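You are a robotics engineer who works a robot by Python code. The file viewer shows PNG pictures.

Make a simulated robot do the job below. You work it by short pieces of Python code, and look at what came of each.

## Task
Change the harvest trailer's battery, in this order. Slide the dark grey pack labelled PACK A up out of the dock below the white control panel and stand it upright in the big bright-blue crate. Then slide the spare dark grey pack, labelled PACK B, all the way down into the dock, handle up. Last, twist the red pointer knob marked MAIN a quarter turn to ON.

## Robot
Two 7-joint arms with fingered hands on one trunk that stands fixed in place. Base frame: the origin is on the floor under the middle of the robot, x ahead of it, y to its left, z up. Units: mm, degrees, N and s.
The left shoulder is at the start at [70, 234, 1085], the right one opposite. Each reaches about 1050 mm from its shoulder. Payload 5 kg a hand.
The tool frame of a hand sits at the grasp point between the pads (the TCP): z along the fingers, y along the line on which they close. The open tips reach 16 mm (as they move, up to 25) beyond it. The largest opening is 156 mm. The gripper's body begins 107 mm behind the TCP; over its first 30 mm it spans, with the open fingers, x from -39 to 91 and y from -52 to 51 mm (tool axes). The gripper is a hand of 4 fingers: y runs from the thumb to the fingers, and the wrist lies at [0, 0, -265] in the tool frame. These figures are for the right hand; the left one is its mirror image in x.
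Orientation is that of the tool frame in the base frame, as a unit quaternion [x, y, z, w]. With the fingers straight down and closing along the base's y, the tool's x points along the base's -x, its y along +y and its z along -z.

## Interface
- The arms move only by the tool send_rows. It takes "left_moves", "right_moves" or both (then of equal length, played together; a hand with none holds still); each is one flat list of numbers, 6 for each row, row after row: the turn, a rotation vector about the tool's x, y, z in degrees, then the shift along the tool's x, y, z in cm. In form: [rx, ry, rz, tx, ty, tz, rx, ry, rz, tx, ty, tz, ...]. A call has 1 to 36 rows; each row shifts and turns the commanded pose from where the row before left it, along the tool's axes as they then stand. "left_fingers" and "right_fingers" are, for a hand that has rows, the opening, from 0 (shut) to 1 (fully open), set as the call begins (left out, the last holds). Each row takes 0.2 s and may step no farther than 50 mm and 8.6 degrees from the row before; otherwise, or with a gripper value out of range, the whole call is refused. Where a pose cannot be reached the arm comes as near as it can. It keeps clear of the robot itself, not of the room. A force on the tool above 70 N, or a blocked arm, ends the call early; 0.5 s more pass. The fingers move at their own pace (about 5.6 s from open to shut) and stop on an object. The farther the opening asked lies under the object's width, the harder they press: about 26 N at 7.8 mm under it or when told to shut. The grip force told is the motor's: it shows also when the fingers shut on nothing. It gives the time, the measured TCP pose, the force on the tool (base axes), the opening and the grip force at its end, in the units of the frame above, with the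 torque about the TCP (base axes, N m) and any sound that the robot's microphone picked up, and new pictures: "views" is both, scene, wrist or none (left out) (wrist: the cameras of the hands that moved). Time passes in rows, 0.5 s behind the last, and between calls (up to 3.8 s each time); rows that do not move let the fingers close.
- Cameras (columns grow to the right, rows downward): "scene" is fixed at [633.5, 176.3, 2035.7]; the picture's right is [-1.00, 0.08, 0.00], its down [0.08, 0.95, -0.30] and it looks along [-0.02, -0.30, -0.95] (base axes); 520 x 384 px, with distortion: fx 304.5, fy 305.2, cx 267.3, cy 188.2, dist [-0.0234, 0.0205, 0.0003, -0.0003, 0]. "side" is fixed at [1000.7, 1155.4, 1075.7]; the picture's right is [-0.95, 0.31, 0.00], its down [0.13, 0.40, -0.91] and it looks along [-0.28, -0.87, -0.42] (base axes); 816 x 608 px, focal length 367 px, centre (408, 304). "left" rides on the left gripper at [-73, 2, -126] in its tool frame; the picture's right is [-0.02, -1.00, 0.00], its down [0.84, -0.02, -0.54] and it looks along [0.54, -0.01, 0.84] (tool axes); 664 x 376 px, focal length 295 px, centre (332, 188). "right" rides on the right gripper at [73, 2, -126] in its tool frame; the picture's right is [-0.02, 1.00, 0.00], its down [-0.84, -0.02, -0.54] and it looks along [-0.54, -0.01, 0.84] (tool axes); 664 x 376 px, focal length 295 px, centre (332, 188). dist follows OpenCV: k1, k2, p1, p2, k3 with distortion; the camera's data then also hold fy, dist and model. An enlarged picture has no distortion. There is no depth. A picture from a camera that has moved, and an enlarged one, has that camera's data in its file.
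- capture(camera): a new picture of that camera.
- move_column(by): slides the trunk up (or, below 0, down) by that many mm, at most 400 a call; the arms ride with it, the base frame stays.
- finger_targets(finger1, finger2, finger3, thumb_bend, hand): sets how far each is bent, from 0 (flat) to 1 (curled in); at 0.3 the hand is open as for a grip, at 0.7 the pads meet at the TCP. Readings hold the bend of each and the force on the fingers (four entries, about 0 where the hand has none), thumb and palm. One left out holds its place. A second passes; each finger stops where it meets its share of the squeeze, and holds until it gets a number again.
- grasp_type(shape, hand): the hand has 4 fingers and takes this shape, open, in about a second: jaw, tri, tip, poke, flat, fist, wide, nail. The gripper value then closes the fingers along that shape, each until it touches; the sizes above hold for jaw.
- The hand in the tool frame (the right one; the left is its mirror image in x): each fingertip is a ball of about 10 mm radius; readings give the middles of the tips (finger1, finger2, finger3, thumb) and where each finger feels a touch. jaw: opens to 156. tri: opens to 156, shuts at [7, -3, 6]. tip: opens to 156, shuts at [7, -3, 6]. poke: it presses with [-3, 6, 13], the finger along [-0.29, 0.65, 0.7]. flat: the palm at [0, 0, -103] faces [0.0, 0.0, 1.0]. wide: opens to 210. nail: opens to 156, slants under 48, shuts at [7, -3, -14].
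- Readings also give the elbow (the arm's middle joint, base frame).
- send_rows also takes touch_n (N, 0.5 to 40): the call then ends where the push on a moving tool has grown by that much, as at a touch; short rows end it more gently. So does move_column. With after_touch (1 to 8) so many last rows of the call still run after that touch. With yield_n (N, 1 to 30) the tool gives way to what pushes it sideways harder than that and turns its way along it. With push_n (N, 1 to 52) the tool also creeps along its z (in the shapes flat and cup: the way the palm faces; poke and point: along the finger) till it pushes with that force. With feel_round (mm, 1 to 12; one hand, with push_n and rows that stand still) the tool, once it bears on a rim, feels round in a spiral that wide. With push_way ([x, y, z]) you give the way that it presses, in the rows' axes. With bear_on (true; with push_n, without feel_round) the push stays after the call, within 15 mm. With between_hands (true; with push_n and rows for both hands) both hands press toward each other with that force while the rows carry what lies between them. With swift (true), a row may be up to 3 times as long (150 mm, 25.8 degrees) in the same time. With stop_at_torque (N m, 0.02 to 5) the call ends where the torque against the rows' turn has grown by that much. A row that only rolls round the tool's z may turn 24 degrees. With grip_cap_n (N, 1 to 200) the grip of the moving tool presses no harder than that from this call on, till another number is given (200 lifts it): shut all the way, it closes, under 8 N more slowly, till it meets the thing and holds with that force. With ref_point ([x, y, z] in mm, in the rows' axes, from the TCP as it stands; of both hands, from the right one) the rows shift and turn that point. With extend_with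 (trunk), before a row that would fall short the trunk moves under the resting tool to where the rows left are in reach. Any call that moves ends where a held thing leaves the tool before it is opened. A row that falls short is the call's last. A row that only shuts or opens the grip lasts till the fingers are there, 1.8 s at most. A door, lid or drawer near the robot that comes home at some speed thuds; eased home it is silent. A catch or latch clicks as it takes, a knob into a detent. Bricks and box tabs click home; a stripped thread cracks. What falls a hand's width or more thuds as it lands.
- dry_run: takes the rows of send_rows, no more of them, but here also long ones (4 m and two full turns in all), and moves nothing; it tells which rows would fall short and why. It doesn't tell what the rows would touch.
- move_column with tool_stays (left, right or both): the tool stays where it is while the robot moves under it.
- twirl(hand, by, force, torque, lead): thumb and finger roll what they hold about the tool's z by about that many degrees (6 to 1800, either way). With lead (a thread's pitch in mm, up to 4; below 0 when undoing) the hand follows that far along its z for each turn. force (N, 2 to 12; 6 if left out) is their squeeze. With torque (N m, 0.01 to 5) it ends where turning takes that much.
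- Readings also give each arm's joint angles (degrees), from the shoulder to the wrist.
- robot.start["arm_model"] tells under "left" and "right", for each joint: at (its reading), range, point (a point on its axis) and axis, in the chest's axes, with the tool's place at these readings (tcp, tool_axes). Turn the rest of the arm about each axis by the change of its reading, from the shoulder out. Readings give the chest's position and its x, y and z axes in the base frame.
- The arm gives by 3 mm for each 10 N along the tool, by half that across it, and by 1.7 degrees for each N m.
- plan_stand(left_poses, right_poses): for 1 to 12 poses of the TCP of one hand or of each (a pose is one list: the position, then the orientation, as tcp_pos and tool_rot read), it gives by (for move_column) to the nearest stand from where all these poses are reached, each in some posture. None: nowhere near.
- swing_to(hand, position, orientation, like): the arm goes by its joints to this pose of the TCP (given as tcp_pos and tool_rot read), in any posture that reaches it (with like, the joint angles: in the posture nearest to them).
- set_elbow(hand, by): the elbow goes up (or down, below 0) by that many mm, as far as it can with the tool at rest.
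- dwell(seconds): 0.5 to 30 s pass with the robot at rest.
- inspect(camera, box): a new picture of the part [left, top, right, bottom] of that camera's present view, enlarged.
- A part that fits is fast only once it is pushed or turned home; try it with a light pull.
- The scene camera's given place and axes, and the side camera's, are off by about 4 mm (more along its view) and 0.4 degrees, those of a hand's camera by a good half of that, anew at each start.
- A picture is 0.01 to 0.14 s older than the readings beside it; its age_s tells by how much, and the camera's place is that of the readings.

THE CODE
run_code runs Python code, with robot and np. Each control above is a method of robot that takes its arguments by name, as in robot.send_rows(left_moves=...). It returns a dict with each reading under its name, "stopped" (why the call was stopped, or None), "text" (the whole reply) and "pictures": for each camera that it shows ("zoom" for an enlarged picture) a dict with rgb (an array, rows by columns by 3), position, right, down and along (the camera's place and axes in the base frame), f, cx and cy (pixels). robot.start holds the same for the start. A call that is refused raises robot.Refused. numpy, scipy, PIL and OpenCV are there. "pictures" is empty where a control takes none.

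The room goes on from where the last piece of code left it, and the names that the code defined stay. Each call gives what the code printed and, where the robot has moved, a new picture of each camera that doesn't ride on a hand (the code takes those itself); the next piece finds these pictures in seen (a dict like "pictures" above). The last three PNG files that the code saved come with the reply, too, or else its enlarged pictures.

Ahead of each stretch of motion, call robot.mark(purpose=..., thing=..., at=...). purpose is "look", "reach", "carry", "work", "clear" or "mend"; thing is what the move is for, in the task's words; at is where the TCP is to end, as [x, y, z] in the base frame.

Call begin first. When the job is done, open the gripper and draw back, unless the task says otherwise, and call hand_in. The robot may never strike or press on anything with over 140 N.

Request:
begin()

```text
The code runs in /workdir/runs/start0.
t: 0.0
left_tcp_pos: [622.5, -27.3, 1278.3]
left_tool_rot: [-0.001, 1.0, 0.0, -0.001]
left_contact_force: [-0.6, -0.7, -0.1]
left_ft_torque: [-0.02, 0.01, 0.0]
left_grip_width: 155.6
left_grip_force: 0.0
left_shape: jaw
left_bend: [0.3, 0.3, 0.3, 0.3]
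left_finger forces: [0.1, 0.0, 0.0, 0.0, 0.0, 0.0]
left_fingertips: [[-21.8, 88.3, 5.8], [22.0, 87.8, 6.2], [22.3, -88.1, 5.4], [-21.8, -88.5, 6.2]]
left_joint angles: [139.4, -4.1, -134.5, 28.8, -28.1, 115.2, -63.3]
left_elbow: [315.4, 183.5, 1334.7]
right_tcp_pos: [404.3, -592.4, 1192.5]
right_tool_rot: [-0.001, 1.0, 0.0, 0.0]
right_contact_force: [0.5, -0.4, -0.8]
right_ft_torque: [0.02, 0.02, 0.02]
right_grip_width: 155.7
right_grip_force: 0.0
right_shape: jaw
right_bend: [0.3, 0.3, 0.3, 0.3]
right_finger forces: [0.0, 0.0, 0.1, 0.0, 0.0, 0.1]
right_fingertips: [[21.6, 86.3, 5.7], [-21.6, 86.5, 6.4], [-21.7, -87.4, 6.0], [21.7, -86.8, 6.2]]
right_joint angles: [20.5, 136.3, -18.1, 78.9, -48.6, 105.0, 68.5]
right_elbow: [14.1, -482.3, 1326.0]
trunk travel left (down, up): [-470.0, 470.0]
chest position: [-0.1, 0.1, 1084.3]
chest axes: [[1.0, 0.0, -0.0001], [0.0, 1.0, 0.0002], [0.0001, -0.0002, 1.0]]
at 0 s; pictures: scene, side
```

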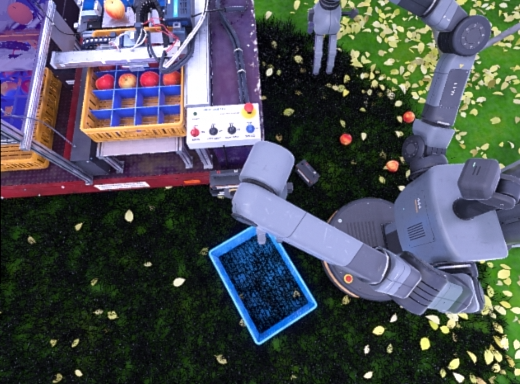

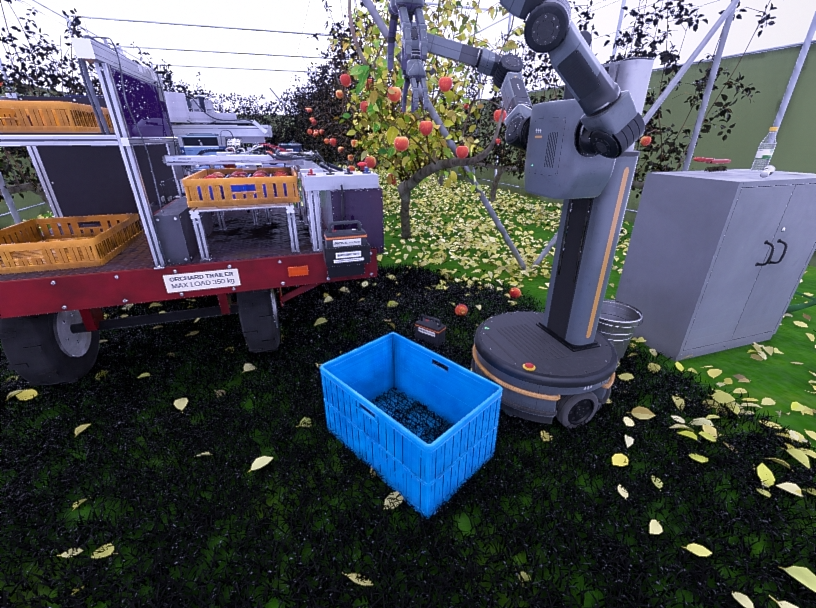

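```python
from PIL import Image
import json
print(robot.start.keys())
print(json.dumps(robot.start['arm_model'],default=str))
def save(p,name):
    Image.fromarray(np.asarray(p['rgb']).astype(np.uint8)).save(name)
r=robot.inspect(camera='side',box=[290,155,410,295]); z1=r['pictures']['zoom']; save(z1,'z1.png'); print(r['text']); print({k:v for k,v in z1.items() if k!='rgb'}, z1['rgb'].shape)
r=robot.inspect(camera='side',box=[395,300,465,355]); z2=r['pictures']['zoom']; save(z2,'z2.png');print({k:v for k,v in z2.items() if k!='rgb'}, z2['rgb'].shape)
r=robot.inspect(camera='scene',box=[175,90,335,210]); z3=r['pictures']['zoom']; save(z3,'z3.png');print({k:v for k,v in z3.items() if k!='rgb'}, z3['rgb'].shape)
```

```text
dict_keys(['stopped', 'text', 't', 'left_tcp_pos', 'left_tool_rot', 'left_contact_force', 'left_ft_torque', 'left_grip_width', 'left_grip_force', 'left_shape', 'left_bend', 'left_finger forces', 'left_fingertips', 'left_joint angles', 'left_elbow', 'right_tcp_pos', 'right_tool_rot', 'right_contact_force', 'right_ft_torque', 'right_grip_width', 'right_grip_force', 'right_shape', 'right_bend', 'right_finger forces', 'right_fingertips', 'right_joint angles', 'right_elbow', 'trunk travel left (down, up)', 'chest position', 'chest axes', 'pictures', 'arm_model'])
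{"left": {"at": [139.42, -4.05, -134.45, 28.79, -28.1, 115.16, -63.3], "range": [[-66.0, 170.0], [-23.0, 147.0], [-147.0, 147.0], [2.0, 144.0], [-164.0, 164.0], [-115.0, 115.0], [-172.0, 172.0]], "point": [[69.9, 157.3, 0.1], [69.9, 233.9, 0.0], [138.3, 226.4, 79.9], [314.3, 185.7, 250.1], [419.6, 150.3, 333.9], [621.7, -26.7, 456.4], [621.7, -26.7, 401.4]], "axis": [[0.0, -1.0, 0.0002], [-0.7595, 0.0002, 0.6505], [-0.6489, 0.0705, -0.7576], [0.5744, 0.6984, -0.4269], [-0.809, 0.4048, -0.4262], [0.4478, 0.8941, -0.0009], [-0.0007, 0.0013, 1.0]], "slides": [false, false, false, false, false, false, false], "tcp": [621.8, -27.0, 191.8], "tool_axes": [[-1.0, -0.0017, -0.0007], [-0.0017, 1.0, -0.0013], [0.0007, -0.0013, -1.0]]}, "right": {"at": [20.51, 136.27, -18.1, 78.91, -48.6, 105.05, 68.51], "range": [[-66.0, 170.0], [-23.0, 147.0], [-147.0, 147.0], [2.0, 144.0], [-164.0, 164.0], [-115.0, 115.0], [-172.0, 172.0]], "point": [[69.9, -156.7, 0.1], [69.9, -233.3, 0.1], [43.2, -306.2, 71.5], [12.6, -483.6, 242.3], [119.8, -552.2, 298.5], [402.9, -590.5, 373.1], [402.9, -590.5, 318.1]], "axis": [[0.0, -1.0, 0.0002], [-0.9365, -0.0001, -0.3506], [-0.2533, -0.6911, 0.6769], [0.0606, 0.687, 0.7241], [0.8988, -0.3531, 0.2599], [0.3658, 0.9307, -0.0003], [0.0001, -0.0004, -1.0]], "slides": [false, false, false, false, false, false, false], "tcp": [403.0, -590.6, 108.5], "tool_axes": [[-1.0, -0.0007, -0.0001], [-0.0007, 1.0, -0.0004], [0.0001, -0.0004, -1.0]]}}
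4.34 times; it has an f, cx and cy of its own
{'position': array([1000.7, 1155.4, 1075.7]), 'right': array([-0.9514,  0.308 ,  0.    ]), 'down': array([ 0.1279,  0.3951, -0.9097]), 'along': array([-0.2802, -0.8655, -0.4153]), 'f': 1594.1, 'cx': 659.9, 'cy': 647.1, 'age_s': 0.089} (608, 816, 3)
{'position': array([1000.7, 1155.4, 1075.7]), 'right': array([-0.9514,  0.308 ,  0.    ]), 'down': array([ 0.1279,  0.3951, -0.9097]), 'along': array([-0.2802, -0.8655, -0.4153]), 'f': 4057.6, 'cx': 164.8, 'cy': 44.2, 'age_s': 0.089} (608, 816, 3)
{'position': array([ 633.5,  176.3, 2035.7]), 'right': array([-0.9969,  0.0788,  0.    ]), 'down': array([ 0.0751,  0.9503, -0.3021]), 'along': array([-0.0238, -0.3011, -0.9533]), 'f': 976.1, 'cx': 299.5, 'cy': 315.3, 'age_s': 0.083} (385, 520, 3)
at 0 s; pictures: z1.png, z2.png, z3.png
```

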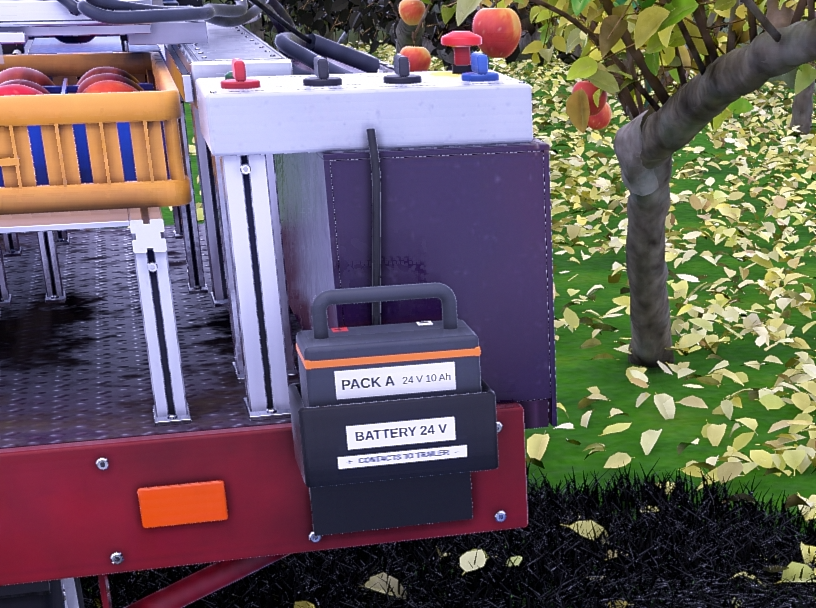

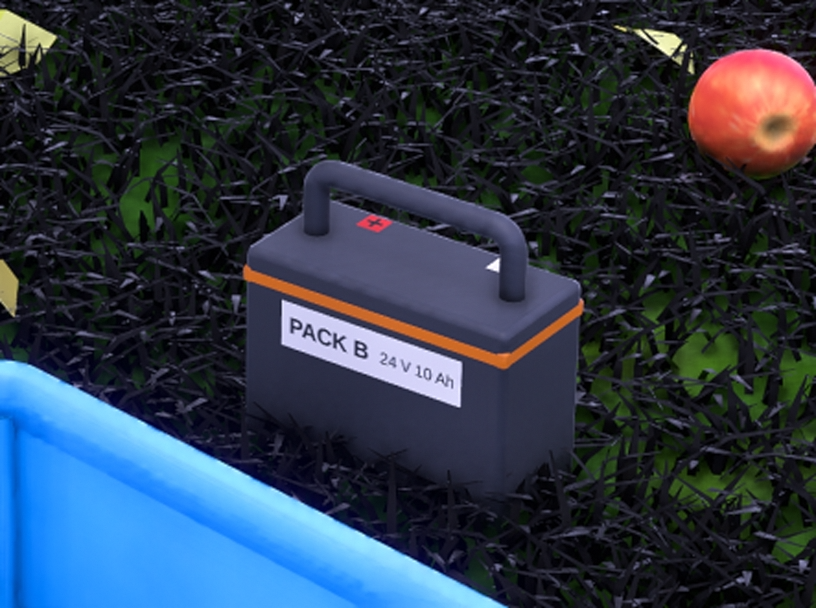

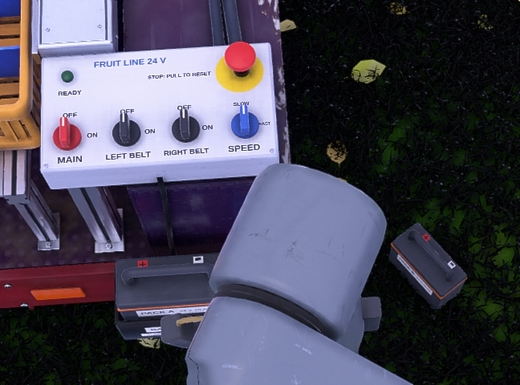

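```python
def zoom(cam,box,name,scale=1):
    r=robot.inspect(camera=cam,box=box); z=r['pictures']['zoom']
    im=Image.fromarray(np.asarray(z['rgb']).astype(np.uint8))
    z=dict(z)
    if scale!=1:
        im=im.resize((im.width*scale,im.height*scale),Image.LANCZOS)
        z['f']=z['f']*scale; z['cx']=(z['cx']+0.5)*scale-0.5; z['cy']=(z['cy']+0.5)*scale-0.5
        z['rgb']=np.array(im)
    im.save(name); print(name,r['text'],z['f'],z['cx'],z['cy'],im.size)
    return z
sA=zoom('scene',[200,155,270,207],'sA.png',2)
sB=zoom('scene',[275,148,341,197],'sB.png',2)
dA=zoom('side',[312,212,384,284],'dA.png',1)
```

```text
sA.png 7.41 times; it has an f, cx and cy of its own 4510.6 999.3 492.3 (1040, 770)
sB.png 7.86 times; it has an f, cx and cy of its own 4786.0 -120.7 632.1 (1040, 770)
dA.png 8.44 times; it has an f, cx and cy of its own 3099.6 914.7 776.9 (816, 608)
at 0 s; pictures: sA.png, sB.png, dA.png
```

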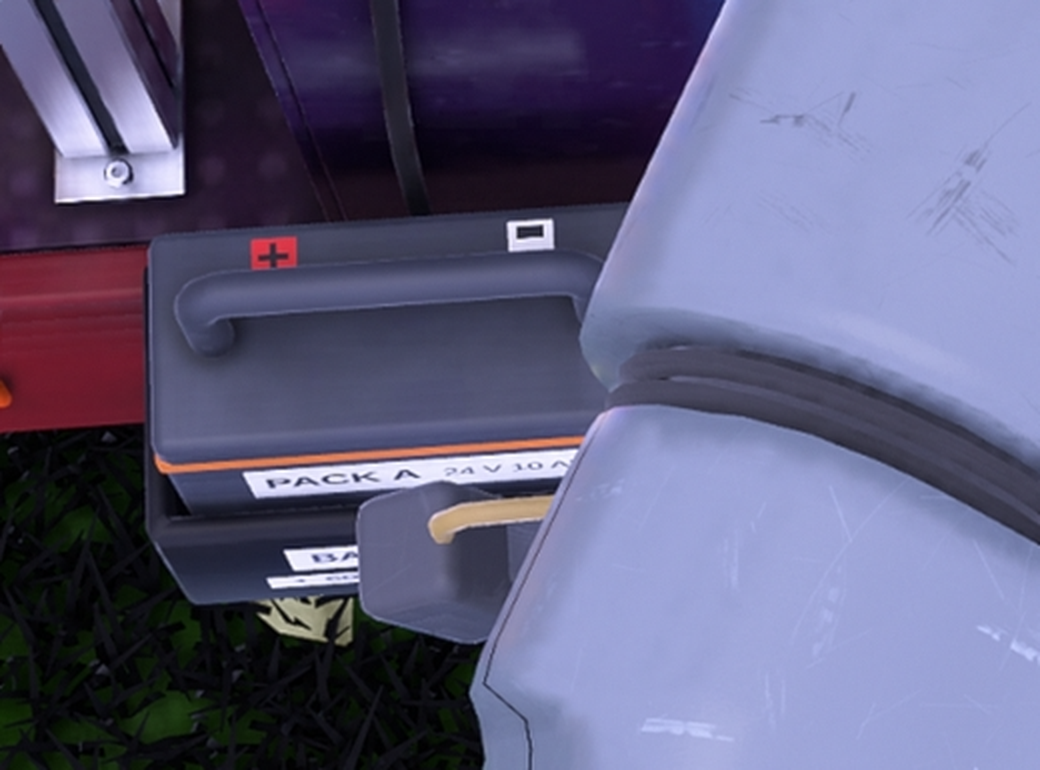

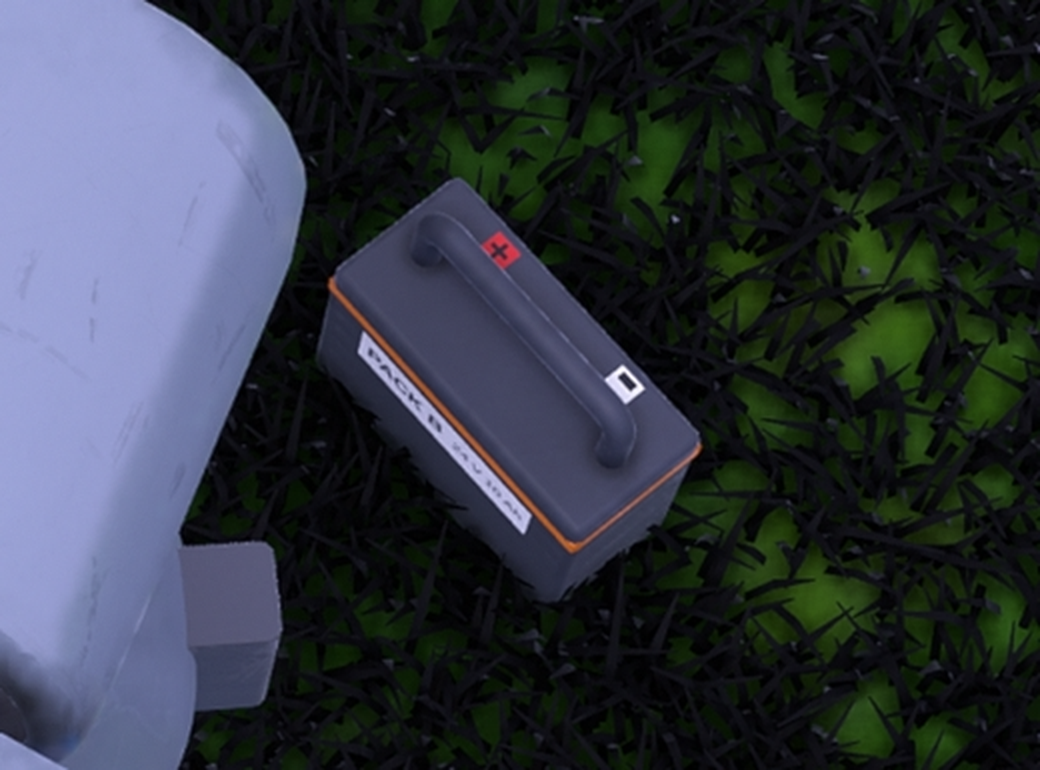

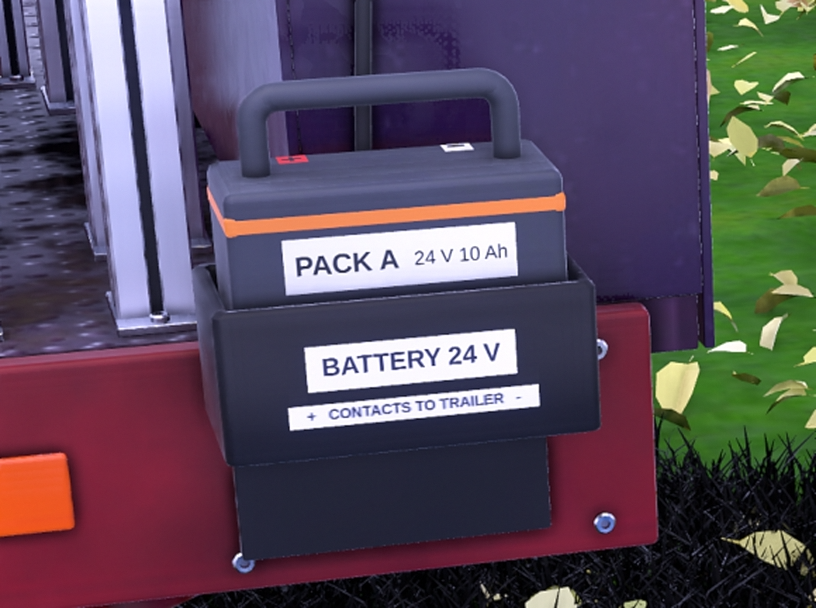

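```python
np.set_printoptions(precision=1,suppress=True)
def ray(p,u,v):
    d=np.array(p['along'])+np.array(p['right'])*(u-p['cx'])/p['f']+np.array(p['down'])*(v-p['cy'])/p['f']
    return np.array(p['position'],float),d/np.linalg.norm(d)
def tri(*obs):
    A=np.zeros((3,3));b=np.zeros(3);rs=[]
    for p,u,v in obs:
        o,d=ray(p,u,v);M=np.eye(3)-np.outer(d,d);A+=M;b+=M@o;rs.append((o,M))
    X=np.linalg.solve(A,b)
    return X,np.array([np.linalg.norm(M@(X-o)) for o,M in rs])
def atz(p,u,v,z):
    o,d=ray(p,u,v);return o+d*(z-o[2])/d[2]
def proj(p,X):
    d=np.array(X)-p['position'];z=d@p['along']
    return np.array([p['cx']+p['f']*(d@p['right'])/z,p['cy']+p['f']*(d@p['down'])/z])
print('A +',tri((sA,274,254),(dA,292,159)))
print('A -',tri((sA,530,235),(dA,457,147)))
print('A post',tri((sA,211,337),(dA,256,173)))
print('A orange corner',tri((sA,162,468),(dA,228,228)))
print('A label tl',tri((sA,243,472),(dA,282,240)))
print('A label bl',tri((sA,255,499),(dA,286,296)))
print('dock label tl',tri((sA,284,550),(dA,305,347)))
print('dock corner top',tri((sA,152,525),(dA,217,313)))
print('bolt',tri((sA,118,173),(dA,159,318)))
print('B +',tri((sB,500,250),(z2,374,222)))
print('B post1',tri((sB,427,255),(z2,316,230)))
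print('B post2',tri((sB,611,455),(z2,512,296)))
print('B orange c',tri((sB,573,549),(z2,505,361)))
print('B orange l',tri((sB,331,284),(z2,245,271)))
print('B orange r',tri((sB,701,449),(z2,582,305)))
print('B label tl',tri((sB,364,333),(z2,282,300)))
print('B label br',tri((sB,524,534),(z2,461,407)))
pS=zoom('scene',[182,98,266,154],'pS.png',2)
pD=zoom('side',[298,155,382,200],'pD.png',1)
cS=zoom('scene',[185,218,345,353],'cS.png',2)
```

```text
A + (array([ 824.8, -333. ,  728.1]), array([6.5, 6.5]))
A - (array([ 745.4, -333. ,  728.4]), array([6.4, 6.4]))
A post (array([ 844.9, -307. ,  728.7]), array([6.5, 6.5]))
A orange corner (array([ 863.5, -271.1,  712.8]), array([6.4, 6.4]))
A label tl (array([ 839.7, -270.3,  705.6]), array([6.4, 6.4]))
A label bl (array([ 840.1, -269.9,  679.2]), array([6.4, 6.4]))
dock label tl (array([ 834.6, -259.3,  657.2]), array([6.4, 6.4]))
dock corner top (array([ 873.1, -264.9,  675.3]), array([6., 6.]))
bolt (array([ 889.2, -401.4,  636.6]), array([7., 7.]))
B + (array([ 315.2, -581.4,  124.3]), array([9.5, 9.5]))
B post1 (array([ 346.8, -581.4,  124.6]), array([9.6, 9.6]))
B post2 (array([ 278.8, -484.7,  124.4]), array([9., 9.]))
B orange c (array([ 297.1, -448.9,  109.5]), array([8.7, 8.7]))
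B orange l (array([ 387.1, -577.1,  109.5]), array([9.2, 9.2]))
B orange r (array([ 237.9, -489.5,  110.2]), array([9.5, 9.5]))
B label tl (array([ 374.1, -556.7,  101. ]), array([9.2, 9.2]))
B label br (array([ 311.3, -468.3,   75.7]), array([8.7, 8.7]))
pS.png 6.17 times; it has an f, cx and cy of its own 3760.2 1056.7 1153.9 (1040, 770)
pD.png 9.71 times; it has an f, cx and cy of its own 3565.7 1068.6 1532.9 (816, 608)
cS.png 2.84 times; it has an f, cx and cy of its own 1730.4 533.3 -168.7 (1040, 770)
at 0 s; pictures: pS.png, pD.png, cS.png
```

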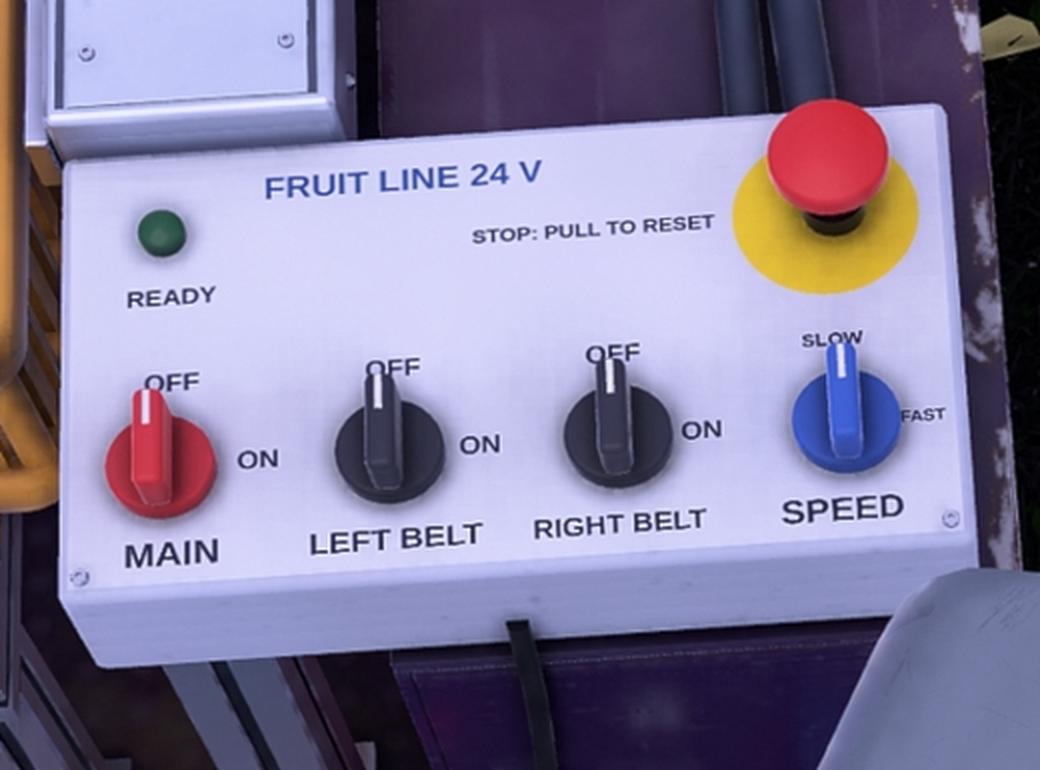

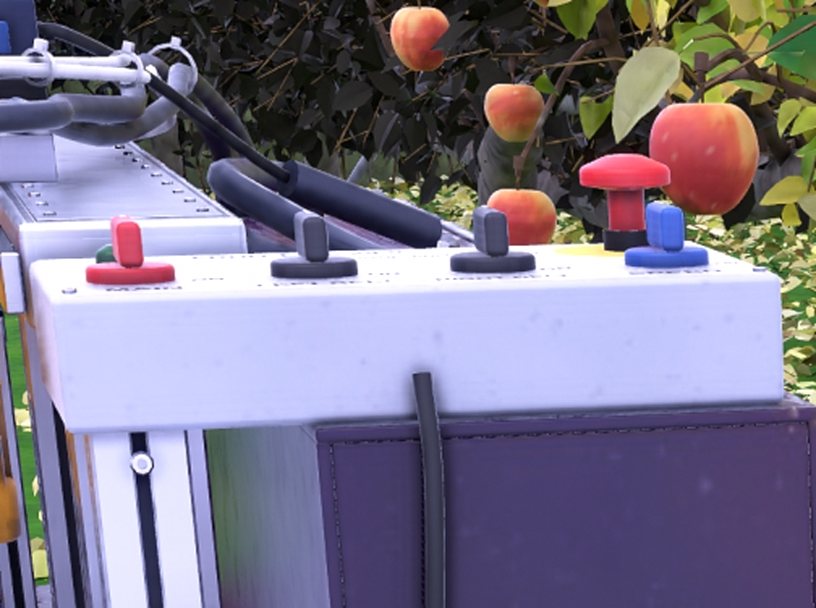

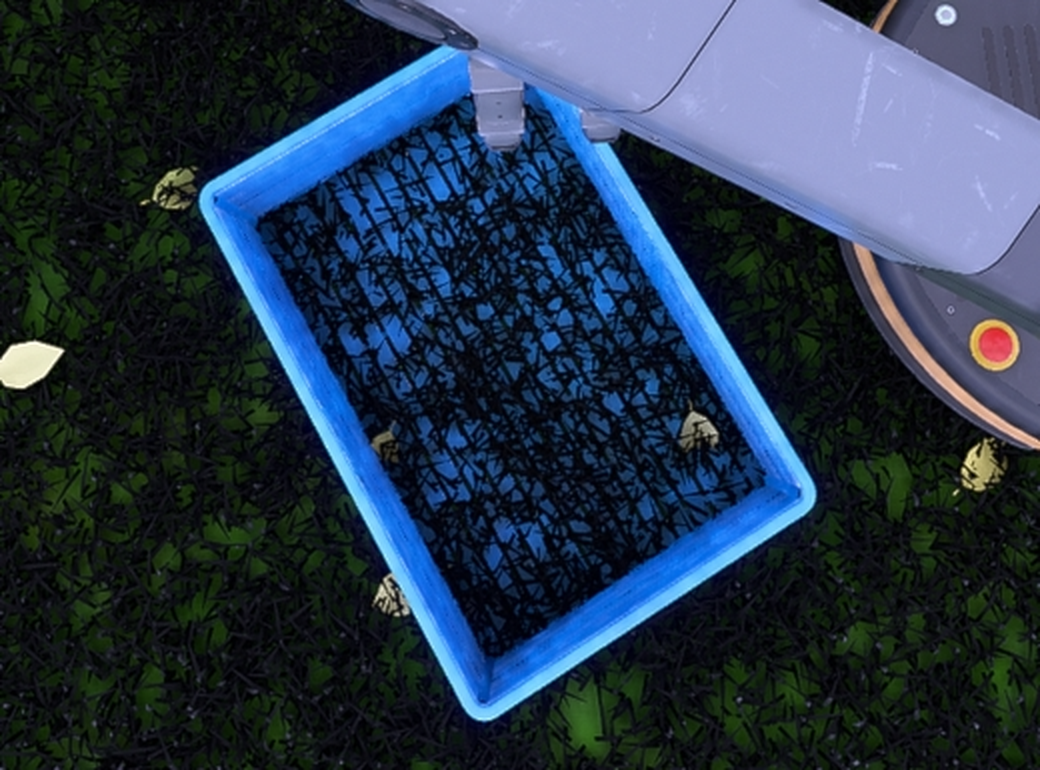

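```python
print('main knob',tri((pS,160,460),(pD,130,267)))
print('k2',tri((pS,390,446),(pD,314,262)))
print('k4',tri((pS,848,417),(pD,666,251)))
print('screw',tri((pS,79,577),(pD,69,290)), tri((pS,951,518),(pD,759,269)))
print('cable',tri((pS,517,622),(pD,421,374)))
print('estop',tri((pS,828,150),(pD,624,158)))
s0=robot.start['pictures']['side']
for a,b in [((203,197),(320,367)),((815,497),(502,388)),((483,718),(427,448))]:
    print('crate',tri((cS,*a),(s0,*b)))
L0=robot.capture(camera='left')['pictures']['left'];R0=robot.capture(camera='right')['pictures']['right']
save(L0,'L0.png');save(R0,'R0.png')
print({k:v for k,v in L0.items() if k!='rgb'});print({k:v for k,v in R0.items() if k!='rgb'})
cD=zoom('side',[300,320,520,530],'cD.png',1)
```

```text
main knob (array([ 884.6, -430.3,  939.2]), array([6.6, 6.6]))
k2 (array([ 810. , -429.5,  939.4]), array([6.7, 6.7]))
k4 (array([ 661.1, -428.1,  940.5]), array([7.2, 7.2]))
screw (array([ 912. , -392.7,  934.3]), array([6.4, 6.4])) (array([ 629.7, -391.5,  935.7]), array([6.8, 6.8]))
cable (array([ 775.8, -383.2,  899. ]), array([6.7, 6.7]))
estop (array([ 661.2, -507.5,  972.9]), array([7.5, 7.5]))
crate (array([952.3, -21.7, 301.6]), array([7.9, 7.9]))
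crate (array([384.7, 298.4, 306.7]), array([6., 6.]))
crate (array([710.9, 460.5, 299.6]), array([9.6, 9.6]))
{'position': array([ 693.9,  -27.3, 1399.9]), 'right': array([ 0., -1.,  0.]), 'down': array([-0.8, -0. ,  0.5]), 'along': array([-0.5, -0. , -0.8]), 'f': 295.2, 'cx': 332.0, 'cy': 188.0, 'age_s': 0.029}
{'position': array([ 330.7, -589.8, 1316.1]), 'right': array([0., 1., 0.]), 'down': array([ 0.8, -0. ,  0.5]), 'along': array([ 0.5, -0. , -0.8]), 'f': 295.2, 'cx': 332.0, 'cy': 188.0, 'age_s': 0.032}
cD.png 2.89 times; it has an f, cx and cy of its own 1062.7 402.2 -46.3 (816, 608)
at 0 s; pictures: L0.png, R0.png, cD.png
```

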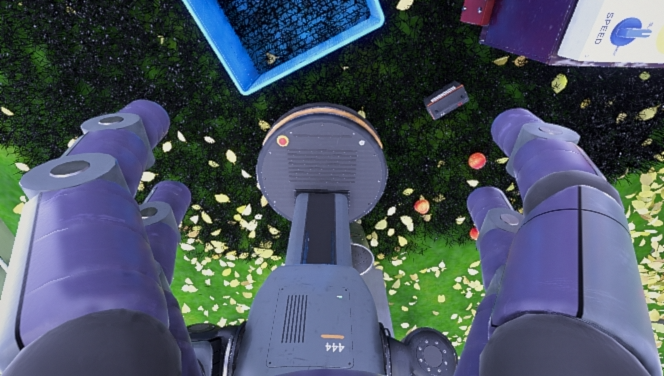

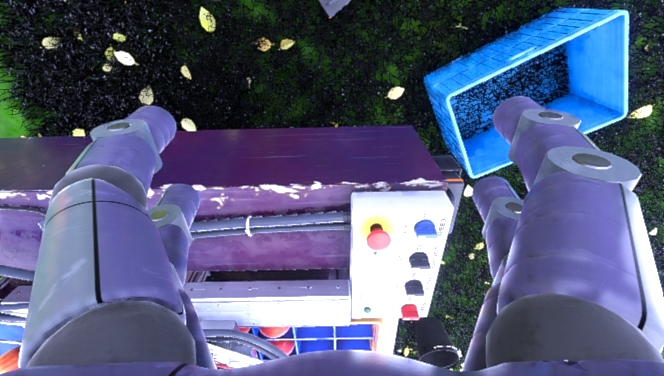

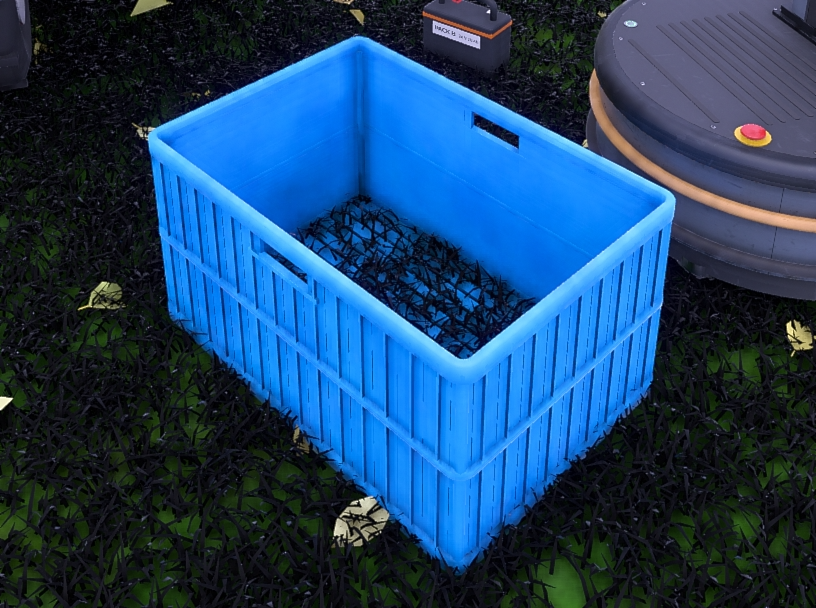

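```python
np.set_printoptions(precision=3,suppress=True)
rP=zoom('right',[335,180,475,330],'rP.png',2)
lB=zoom('left',[400,70,500,130],'lB.png',2)
lP=zoom('left',[540,0,664,75],'lP.png',2)
```

```text
rP.png 2.51 times; it has an f, cx and cy of its own 1479.8 298.5 40.7 (1328, 752)
lB.png 6.27 times; it has an f, cx and cy of its own 3699.6 -814.5 1479.5 (1328, 752)
lP.png 5.01 times; it has an f, cx and cy of its own 2959.6 -2000.3 1885.5 (1328, 752)
at 0 s; pictures: rP.png, lB.png, lP.png
```

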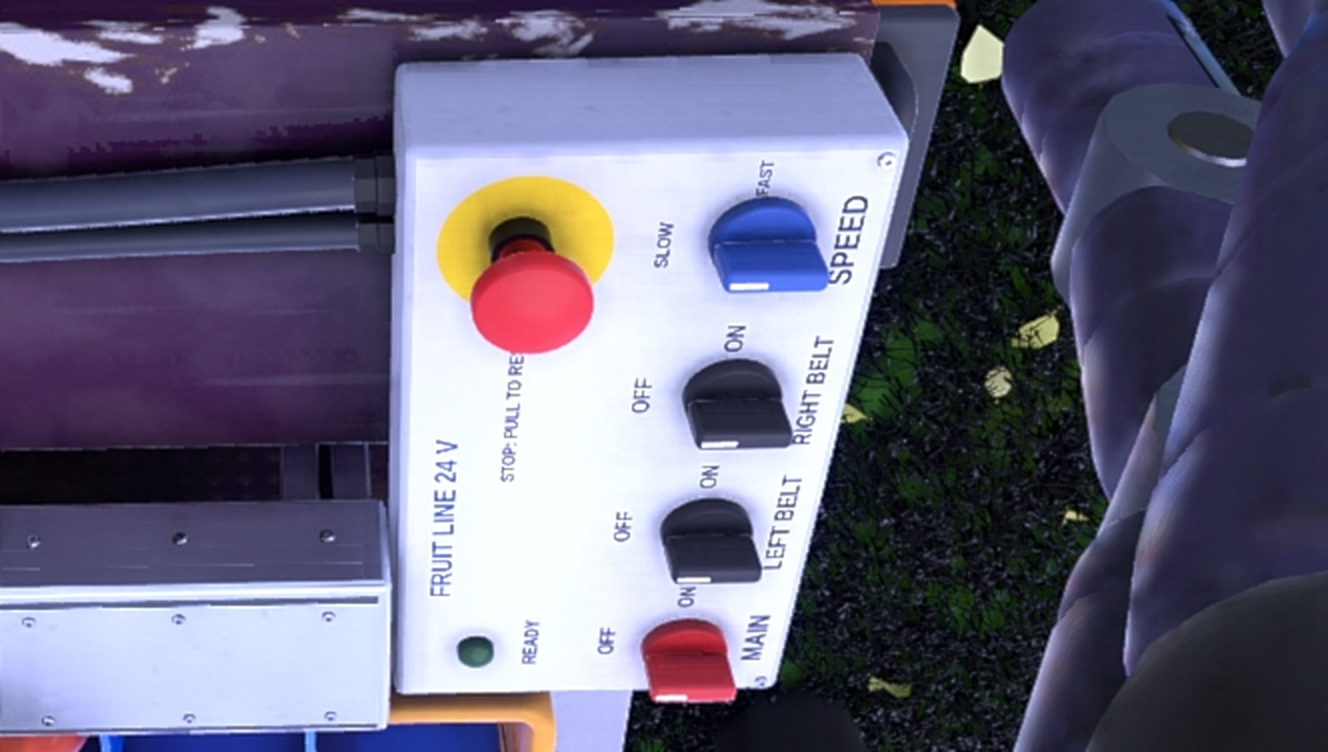

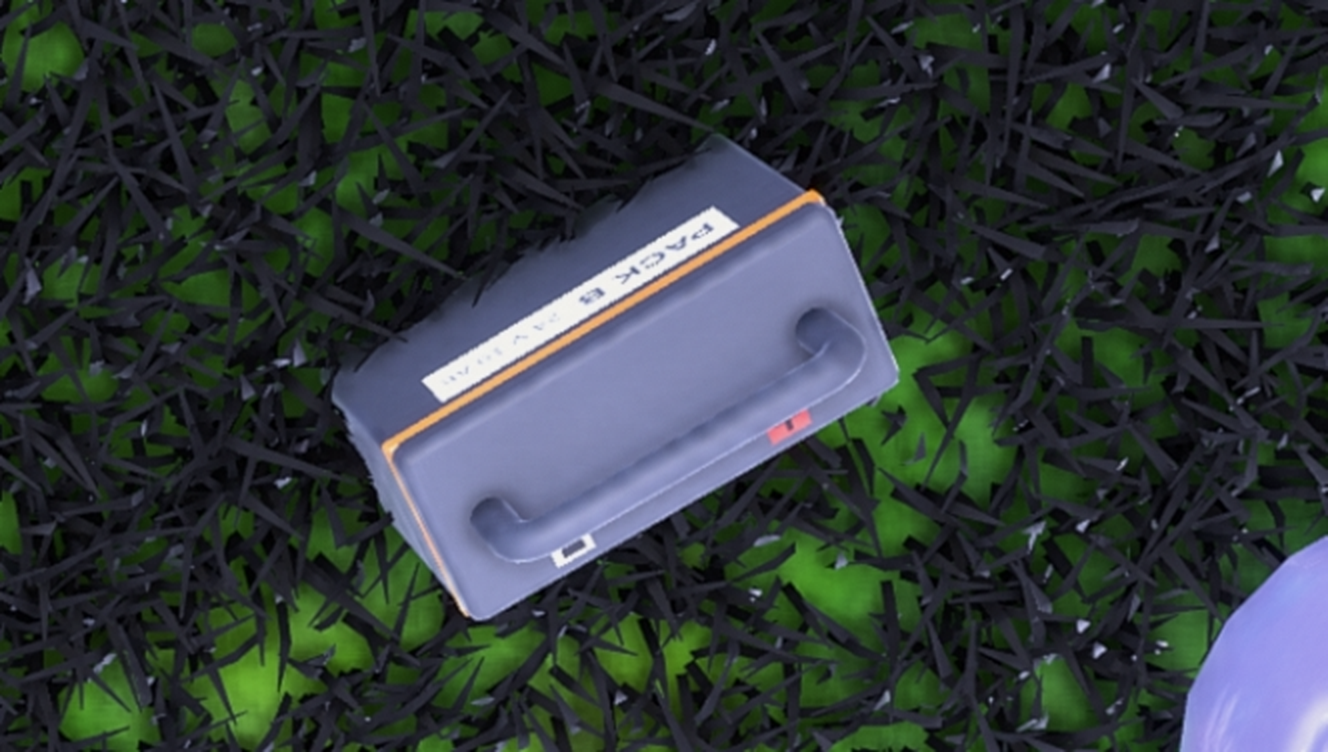

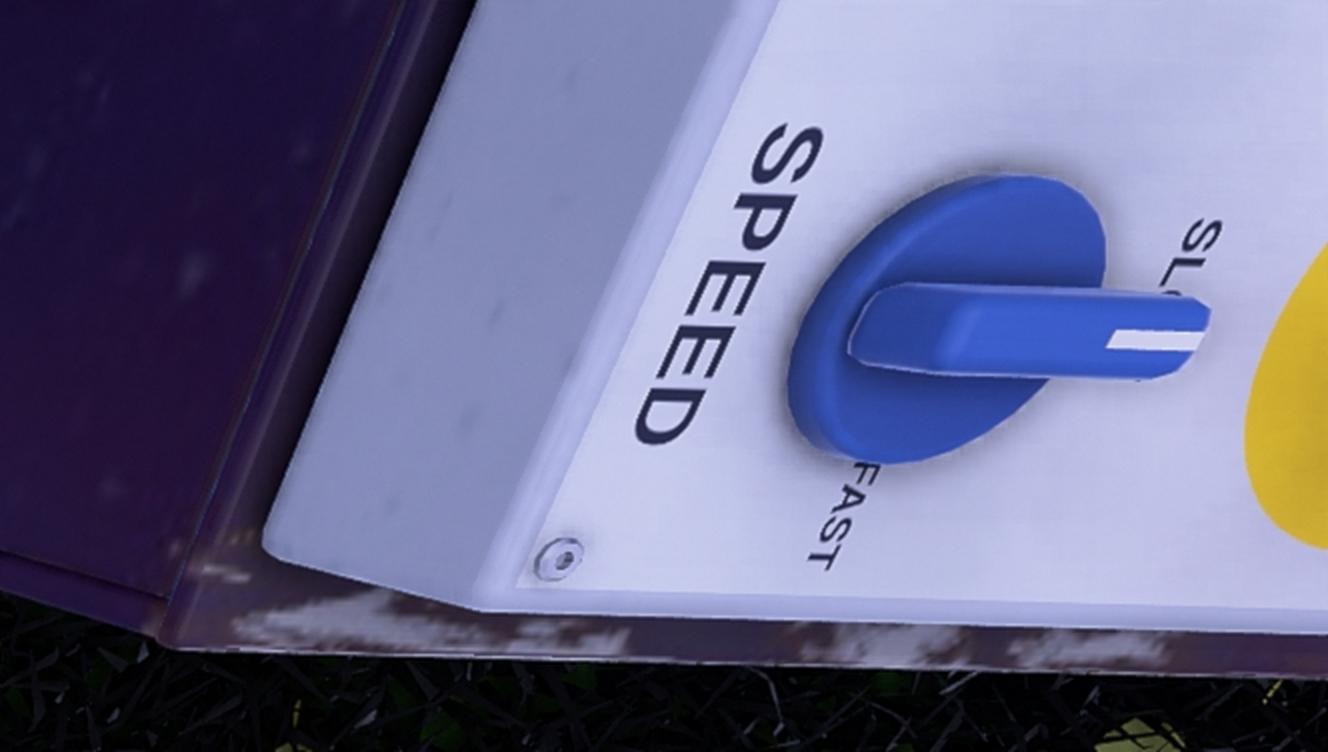

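```python
from scipy.optimize import least_squares
from scipy.spatial.transform import Rotation as Rot, Slerp
for p,c in [(sA,'scene'),(sB,'scene'),(pS,'scene'),(cS,'scene'),(dA,'side'),(z2,'side'),(z1,'side'),(pD,'side'),(cD,'side'),(rP,'right'),(R0,'right'),(lB,'left'),(lP,'left'),(L0,'left')]: p['cam']=c
OBS={
'A+':[(sA,274,254),(dA,292,159)],'A-':[(sA,530,235),(dA,457,147)],'Apost':[(sA,211,337),(dA,256,173)],
'Aor':[(sA,162,468),(dA,228,228)],'Atl':[(sA,243,472),(dA,282,240)],'Abl':[(sA,255,499),(dA,286,296)],
'Dtl':[(sA,284,550),(dA,305,347)],'bolt':[(sA,118,173),(dA,159,318)],
'B+':[(sB,500,250),(z2,374,222),(lB,789,424)],'B-':[(sB,625,384),(lB,573,548)],'Bp1':[(sB,427,252),(z2,316,230),(lB,817,329)],'Bp2':[(sB,611,452),(z2,512,296),(lB,493,518)],
'Boc':[(sB,573,549),(z2,505,361),(lB,386,445)],'Btl':[(sB,364,333),(z2,282,300),(lB,739,227)],'Bbr':[(sB,524,534),(z2,461,407),(lB,421,381)],
'Bbl':[(sB,358,351),(z2,281,344),(lB,713,207)],'Btr':[(sB,532,517),(z2,462,362),(lB,442,403)],
'scrL':[(pS,79,577),(pD,69,290),(rP,760,682)],'scrR':[(pS,951,518),(pD,759,269),(rP,886,160),(lP,562,560)],
'estop':[(pS,828,149),(pD,624,156),(rP,533,306)],
'w4':[(pS,842,376),(rP,768,286),(lP,1110,339)],'w1':[(pS,145,423),(rP,687,698)],'w2':[(pS,378,407),(rP,710,580)],'w3':[(pS,610,392),(rP,736,444)],
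'lamp':[(pS,162,232),(rP,475,652)],'s1':[(pS,286,39),(rP,328,617)],'s2':[(pS,86,52),(rP,331,716)],
'k1':[(pS,160,460),(pD,130,267)],'k2':[(pS,390,446),(pD,314,262)],'k4':[(pS,848,417),(pD,666,251)],
}
CAMS=['scene','side','left','right']
CAL={c:np.zeros(6) for c in CAMS}
def corr(p,cal=None):
    c=(cal or CAL)[p['cam']]
    R=np.array([p['right'],p['down'],p['along']]).T
    R2=R@Rot.from_rotvec(np.radians(c[:3])).as_matrix()
    q=dict(p);q['position']=np.array(p['position'])+R@c[3:];q['right'],q['down'],q['along']=R2.T
    return q
def ba(extra=None):
    global CAL,PTS
    names=list(OBS);X0=np.concatenate([np.zeros(24)]+[tri(*OBS[n])[0] for n in names])
    def res(x,verbose=False):
        cal={c:x[6*i:6*i+6] for i,c in enumerate(CAMS)};r=[]
        for c in CAMS:
            s=1 if c in('scene','side') else .55
            r+=list(cal[c][:3]/(.3*s))+list(cal[c][3:]/(np.array([3,3,5])*s))
        cache={};P={}
        for i,n in enumerate(names):
            X=x[24+3*i:27+3*i];P[n]=X;e=[]
            for p,u,v in OBS[n]:
                if id(p) not in cache: cache[id(p)]=corr(p,cal)
                q=cache[id(p)];d=np.linalg.norm(X-q['position'])
                sig=np.hypot(1.5,0.4*p['f']/d)
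                ee=(proj(q,X)-[u,v]);r+=list(ee/sig);e.append(np.linalg.norm(ee)*d/p['f'])
            if verbose: print(n,np.round(X,1),np.round(e,1))
        if extra: r+=list(extra(P))
        return np.array(r)
    s=least_squares(res,X0,loss='soft_l1',f_scale=2.)
    CAL={c:s.x[6*i:6*i+6] for i,c in enumerate(CAMS)};PTS={n:s.x[24+3*i:27+3*i] for i,n in enumerate(names)}
    res(s.x,True);print(CAL)
ba(lambda P:[(P['scrL'][2]-P['scrR'][2])/.7,(P['w1'][2]-P['w4'][2])/.7])
```

```text
A+ [ 827.2 -344.7  721.3] [0.1 0.2]
A- [ 747.2 -345.1  721.1] [0.2 0.4]
Apost [ 847.3 -318.4  722.1] [0.1 0.1]
Aor [ 866.  -282.2  706.2] [0.1 0.2]
Atl [ 842.1 -281.5  698.7] [0.1 0.1]
Abl [ 842.6 -281.3  672. ] [0. 0.]
Dtl [ 837.1 -270.7  649.8] [0. 0.]
bolt [ 892.3 -414.1  629. ] [0.  0.1]
B+ [ 312.  -602.6  103.9] [0.5 0.8 0.9]
B- [ 267.2 -534.1  111. ] [0.3 0.3]
Bp1 [ 344.3 -604.1  103.5] [0.2 0.2 0.1]
Bp2 [ 275.  -506.2  103.1] [0.4 0.1 0.3]
Boc [ 294.9 -467.7   89.2] [0.6 0.7 0.9]
Btl [ 372.4 -577.6   80.5] [0.4 0.  0.3]
Bbr [ 308.9 -487.3   55.1] [0.6 0.2 0.4]
Bbl [ 372.5 -578.3   54.2] [0.7 0.1 0.5]
Btr [ 309.  -486.9   81.2] [0.3 0.2 0.2]
scrL [ 914.5 -403.2  930.3] [0.1 0.4 0.4]
scrR [ 630.4 -403.5  930.3] [0.5 0.9 0.6 0.3]
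estop [ 661.3 -521.8  966.2] [0.5 2.  1.4]
w4 [ 662.4 -443.6  955.1] [0.3 0.4 0.2]
w1 [ 887.3 -443.5  955.3] [0.1 0.2]
w2 [ 812.1 -443.7  955.4] [0.  0.1]
w3 [ 737.4 -443.8  955. ] [0.1 0.2]
lamp [ 886.7 -527.7  933.3] [0. 0.]
s1 [ 841.6 -589.5  948. ] [0.  0.1]
s2 [ 908.6 -589.3  947.9] [0.3 0.5]
k1 [ 887.  -441.5  934.7] [0.2 0.2]
k2 [ 811.9 -441.   934.4] [0.1 0.1]
k4 [ 661.7 -440.3  934.6] [0.2 0.3]
{'scene': array([ 0.272, -0.251, -0.202, -1.657, -3.336,  0.345]), 'side': array([-0.238,  0.124,  0.121, -0.641, -0.352, -0.982]), 'left': array([ 0.017,  0.023, -0.049, -0.602, -0.293,  1.31 ]), 'right': array([ 0.086, -0.072, -0.102,  0.293, -0.414, -1.351])}
at 0 s; pictures: none, as the robot has not moved
```

```python
np.set_printoptions(precision=1,suppress=True)
def aty(p,u,v,y):
    o,d=ray(p,u,v);return o+d*(y-o[1])/d[1]
c=corr(dA)
print('post L',aty(c,256,173,-318.4),'post R',aty(c,507,153,-318.4))
print('post L width',aty(c,241,160,-318.4),aty(c,269,160,-318.4))
print('bar top',aty(c,375,74,-318.4),'bar bottom',aty(c,375,104,-318.4))
print('orange R',aty(c,563,201,-282),'orange L',aty(c,225,228,-282))
for n,uv in dict(tl=(215,312),tr=(595,282),bl=(229,466),br=(599,430)).items(): print('dock',n,aty(c,*uv,-270.7))
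print('dock back top L',atz(c,194,266,668),' back R', atz(c,572,258,668))
print('bracket',aty(c,243,559,-360),aty(c,551,527,-360))
c=corr(sA)
print('A top corners',atz(c,150,237,719),atz(c,157,455,719), 'bar',atz(c,400,283,757))
c=corr(sB)
print('B corners',[atz(c,*uv,89) for uv in [(331,284),(573,551),(702,449)]],atz(c,456,177,101))
print('B bar',atz(c,450,236,139),atz(c,610,410,139))
for a,b in [((201,197),(151,134)),((817,497),(674,196)),((483,720),(462,368))]:
    print('crate',tri((corr(cS),*a),(corr(cD),*b)))
print(atz(corr(cD),359,38,295))
print('floor corners',[atz(corr(cS),*uv,10) for uv in [(258,218),(768,482),(487,660)]], atz(corr(cD),360,197,15))
```

```text
post L [ 847.4 -318.4  722.1] post R [ 727.3 -318.4  722.6]
post L width [ 853.8 -318.4  728.8] [ 840.8 -318.4  727.8]
bar top [ 788.  -318.4  764.8] bar bottom [ 789.  -318.4  750.7]
orange R [ 708.4 -282.   706.4] orange L [ 867.6 -282.   706.4]
dock tl [ 876.8 -270.7  670.3]
dock tr [ 697.1 -270.7  668.7]
dock bl [ 877.4 -270.7  595.3]
dock br [ 698.4 -270.7  594.5]
dock back top L [ 876.6 -363.   668. ]  back R [ 697.7 -319.2  668. ]
bracket [ 867.2 -360.   514.9] [ 707.5 -360.   513.9]
A top corners [ 866.1 -354.1  719. ] [ 865.2 -282.   719. ] bar [ 784.2 -318.3  757. ]
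B corners [array([ 385.5, -597.8,   89. ]), array([ 294.5, -467.1,   89. ]), array([ 233.4, -509.3,   89. ])] [ 327.2 -639.1  101. ]
B bar [ 338.8 -596.1  139. ] [ 280.2 -512.1  139. ]
crate (array([954.7, -32.1, 293.6]), array([0.7, 0.7]))
crate (array([381.6, 288.9, 292.6]), array([0.6, 0.6]))
crate (array([709.8, 454.3, 289.8]), array([2.8, 2.8]))
[ 631.3 -187.5  295. ]
floor corners [array([942.6, -37. ,  10. ]), array([391.6, 288.7,  10. ]), array([710.8, 443.3,  10. ])] [ 639.3 -172.2   15. ]
at 0 s; pictures: none, as the robot has not moved
```

```python
h1=zoom('side',[370,0,470,120],'h1.png',1)
h2=zoom('scene',[290,0,370,80],'h2.png',2)
h3=zoom('side',[150,110,400,300],'h3.png',1)
```

```text
h1.png 5.07 times; it has an f, cx and cy of its own 1859.7 347.2 1540.3 (816, 608)
h2.png 4.77 times; it has an f, cx and cy of its own 2902.4 -81.5 1803.1 (1040, 770)
h3.png 3.20 times; it has an f, cx and cy of its own 1174.6 833.6 620.8 (816, 608)
at 0 s; pictures: h1.png, h2.png, h3.png
```

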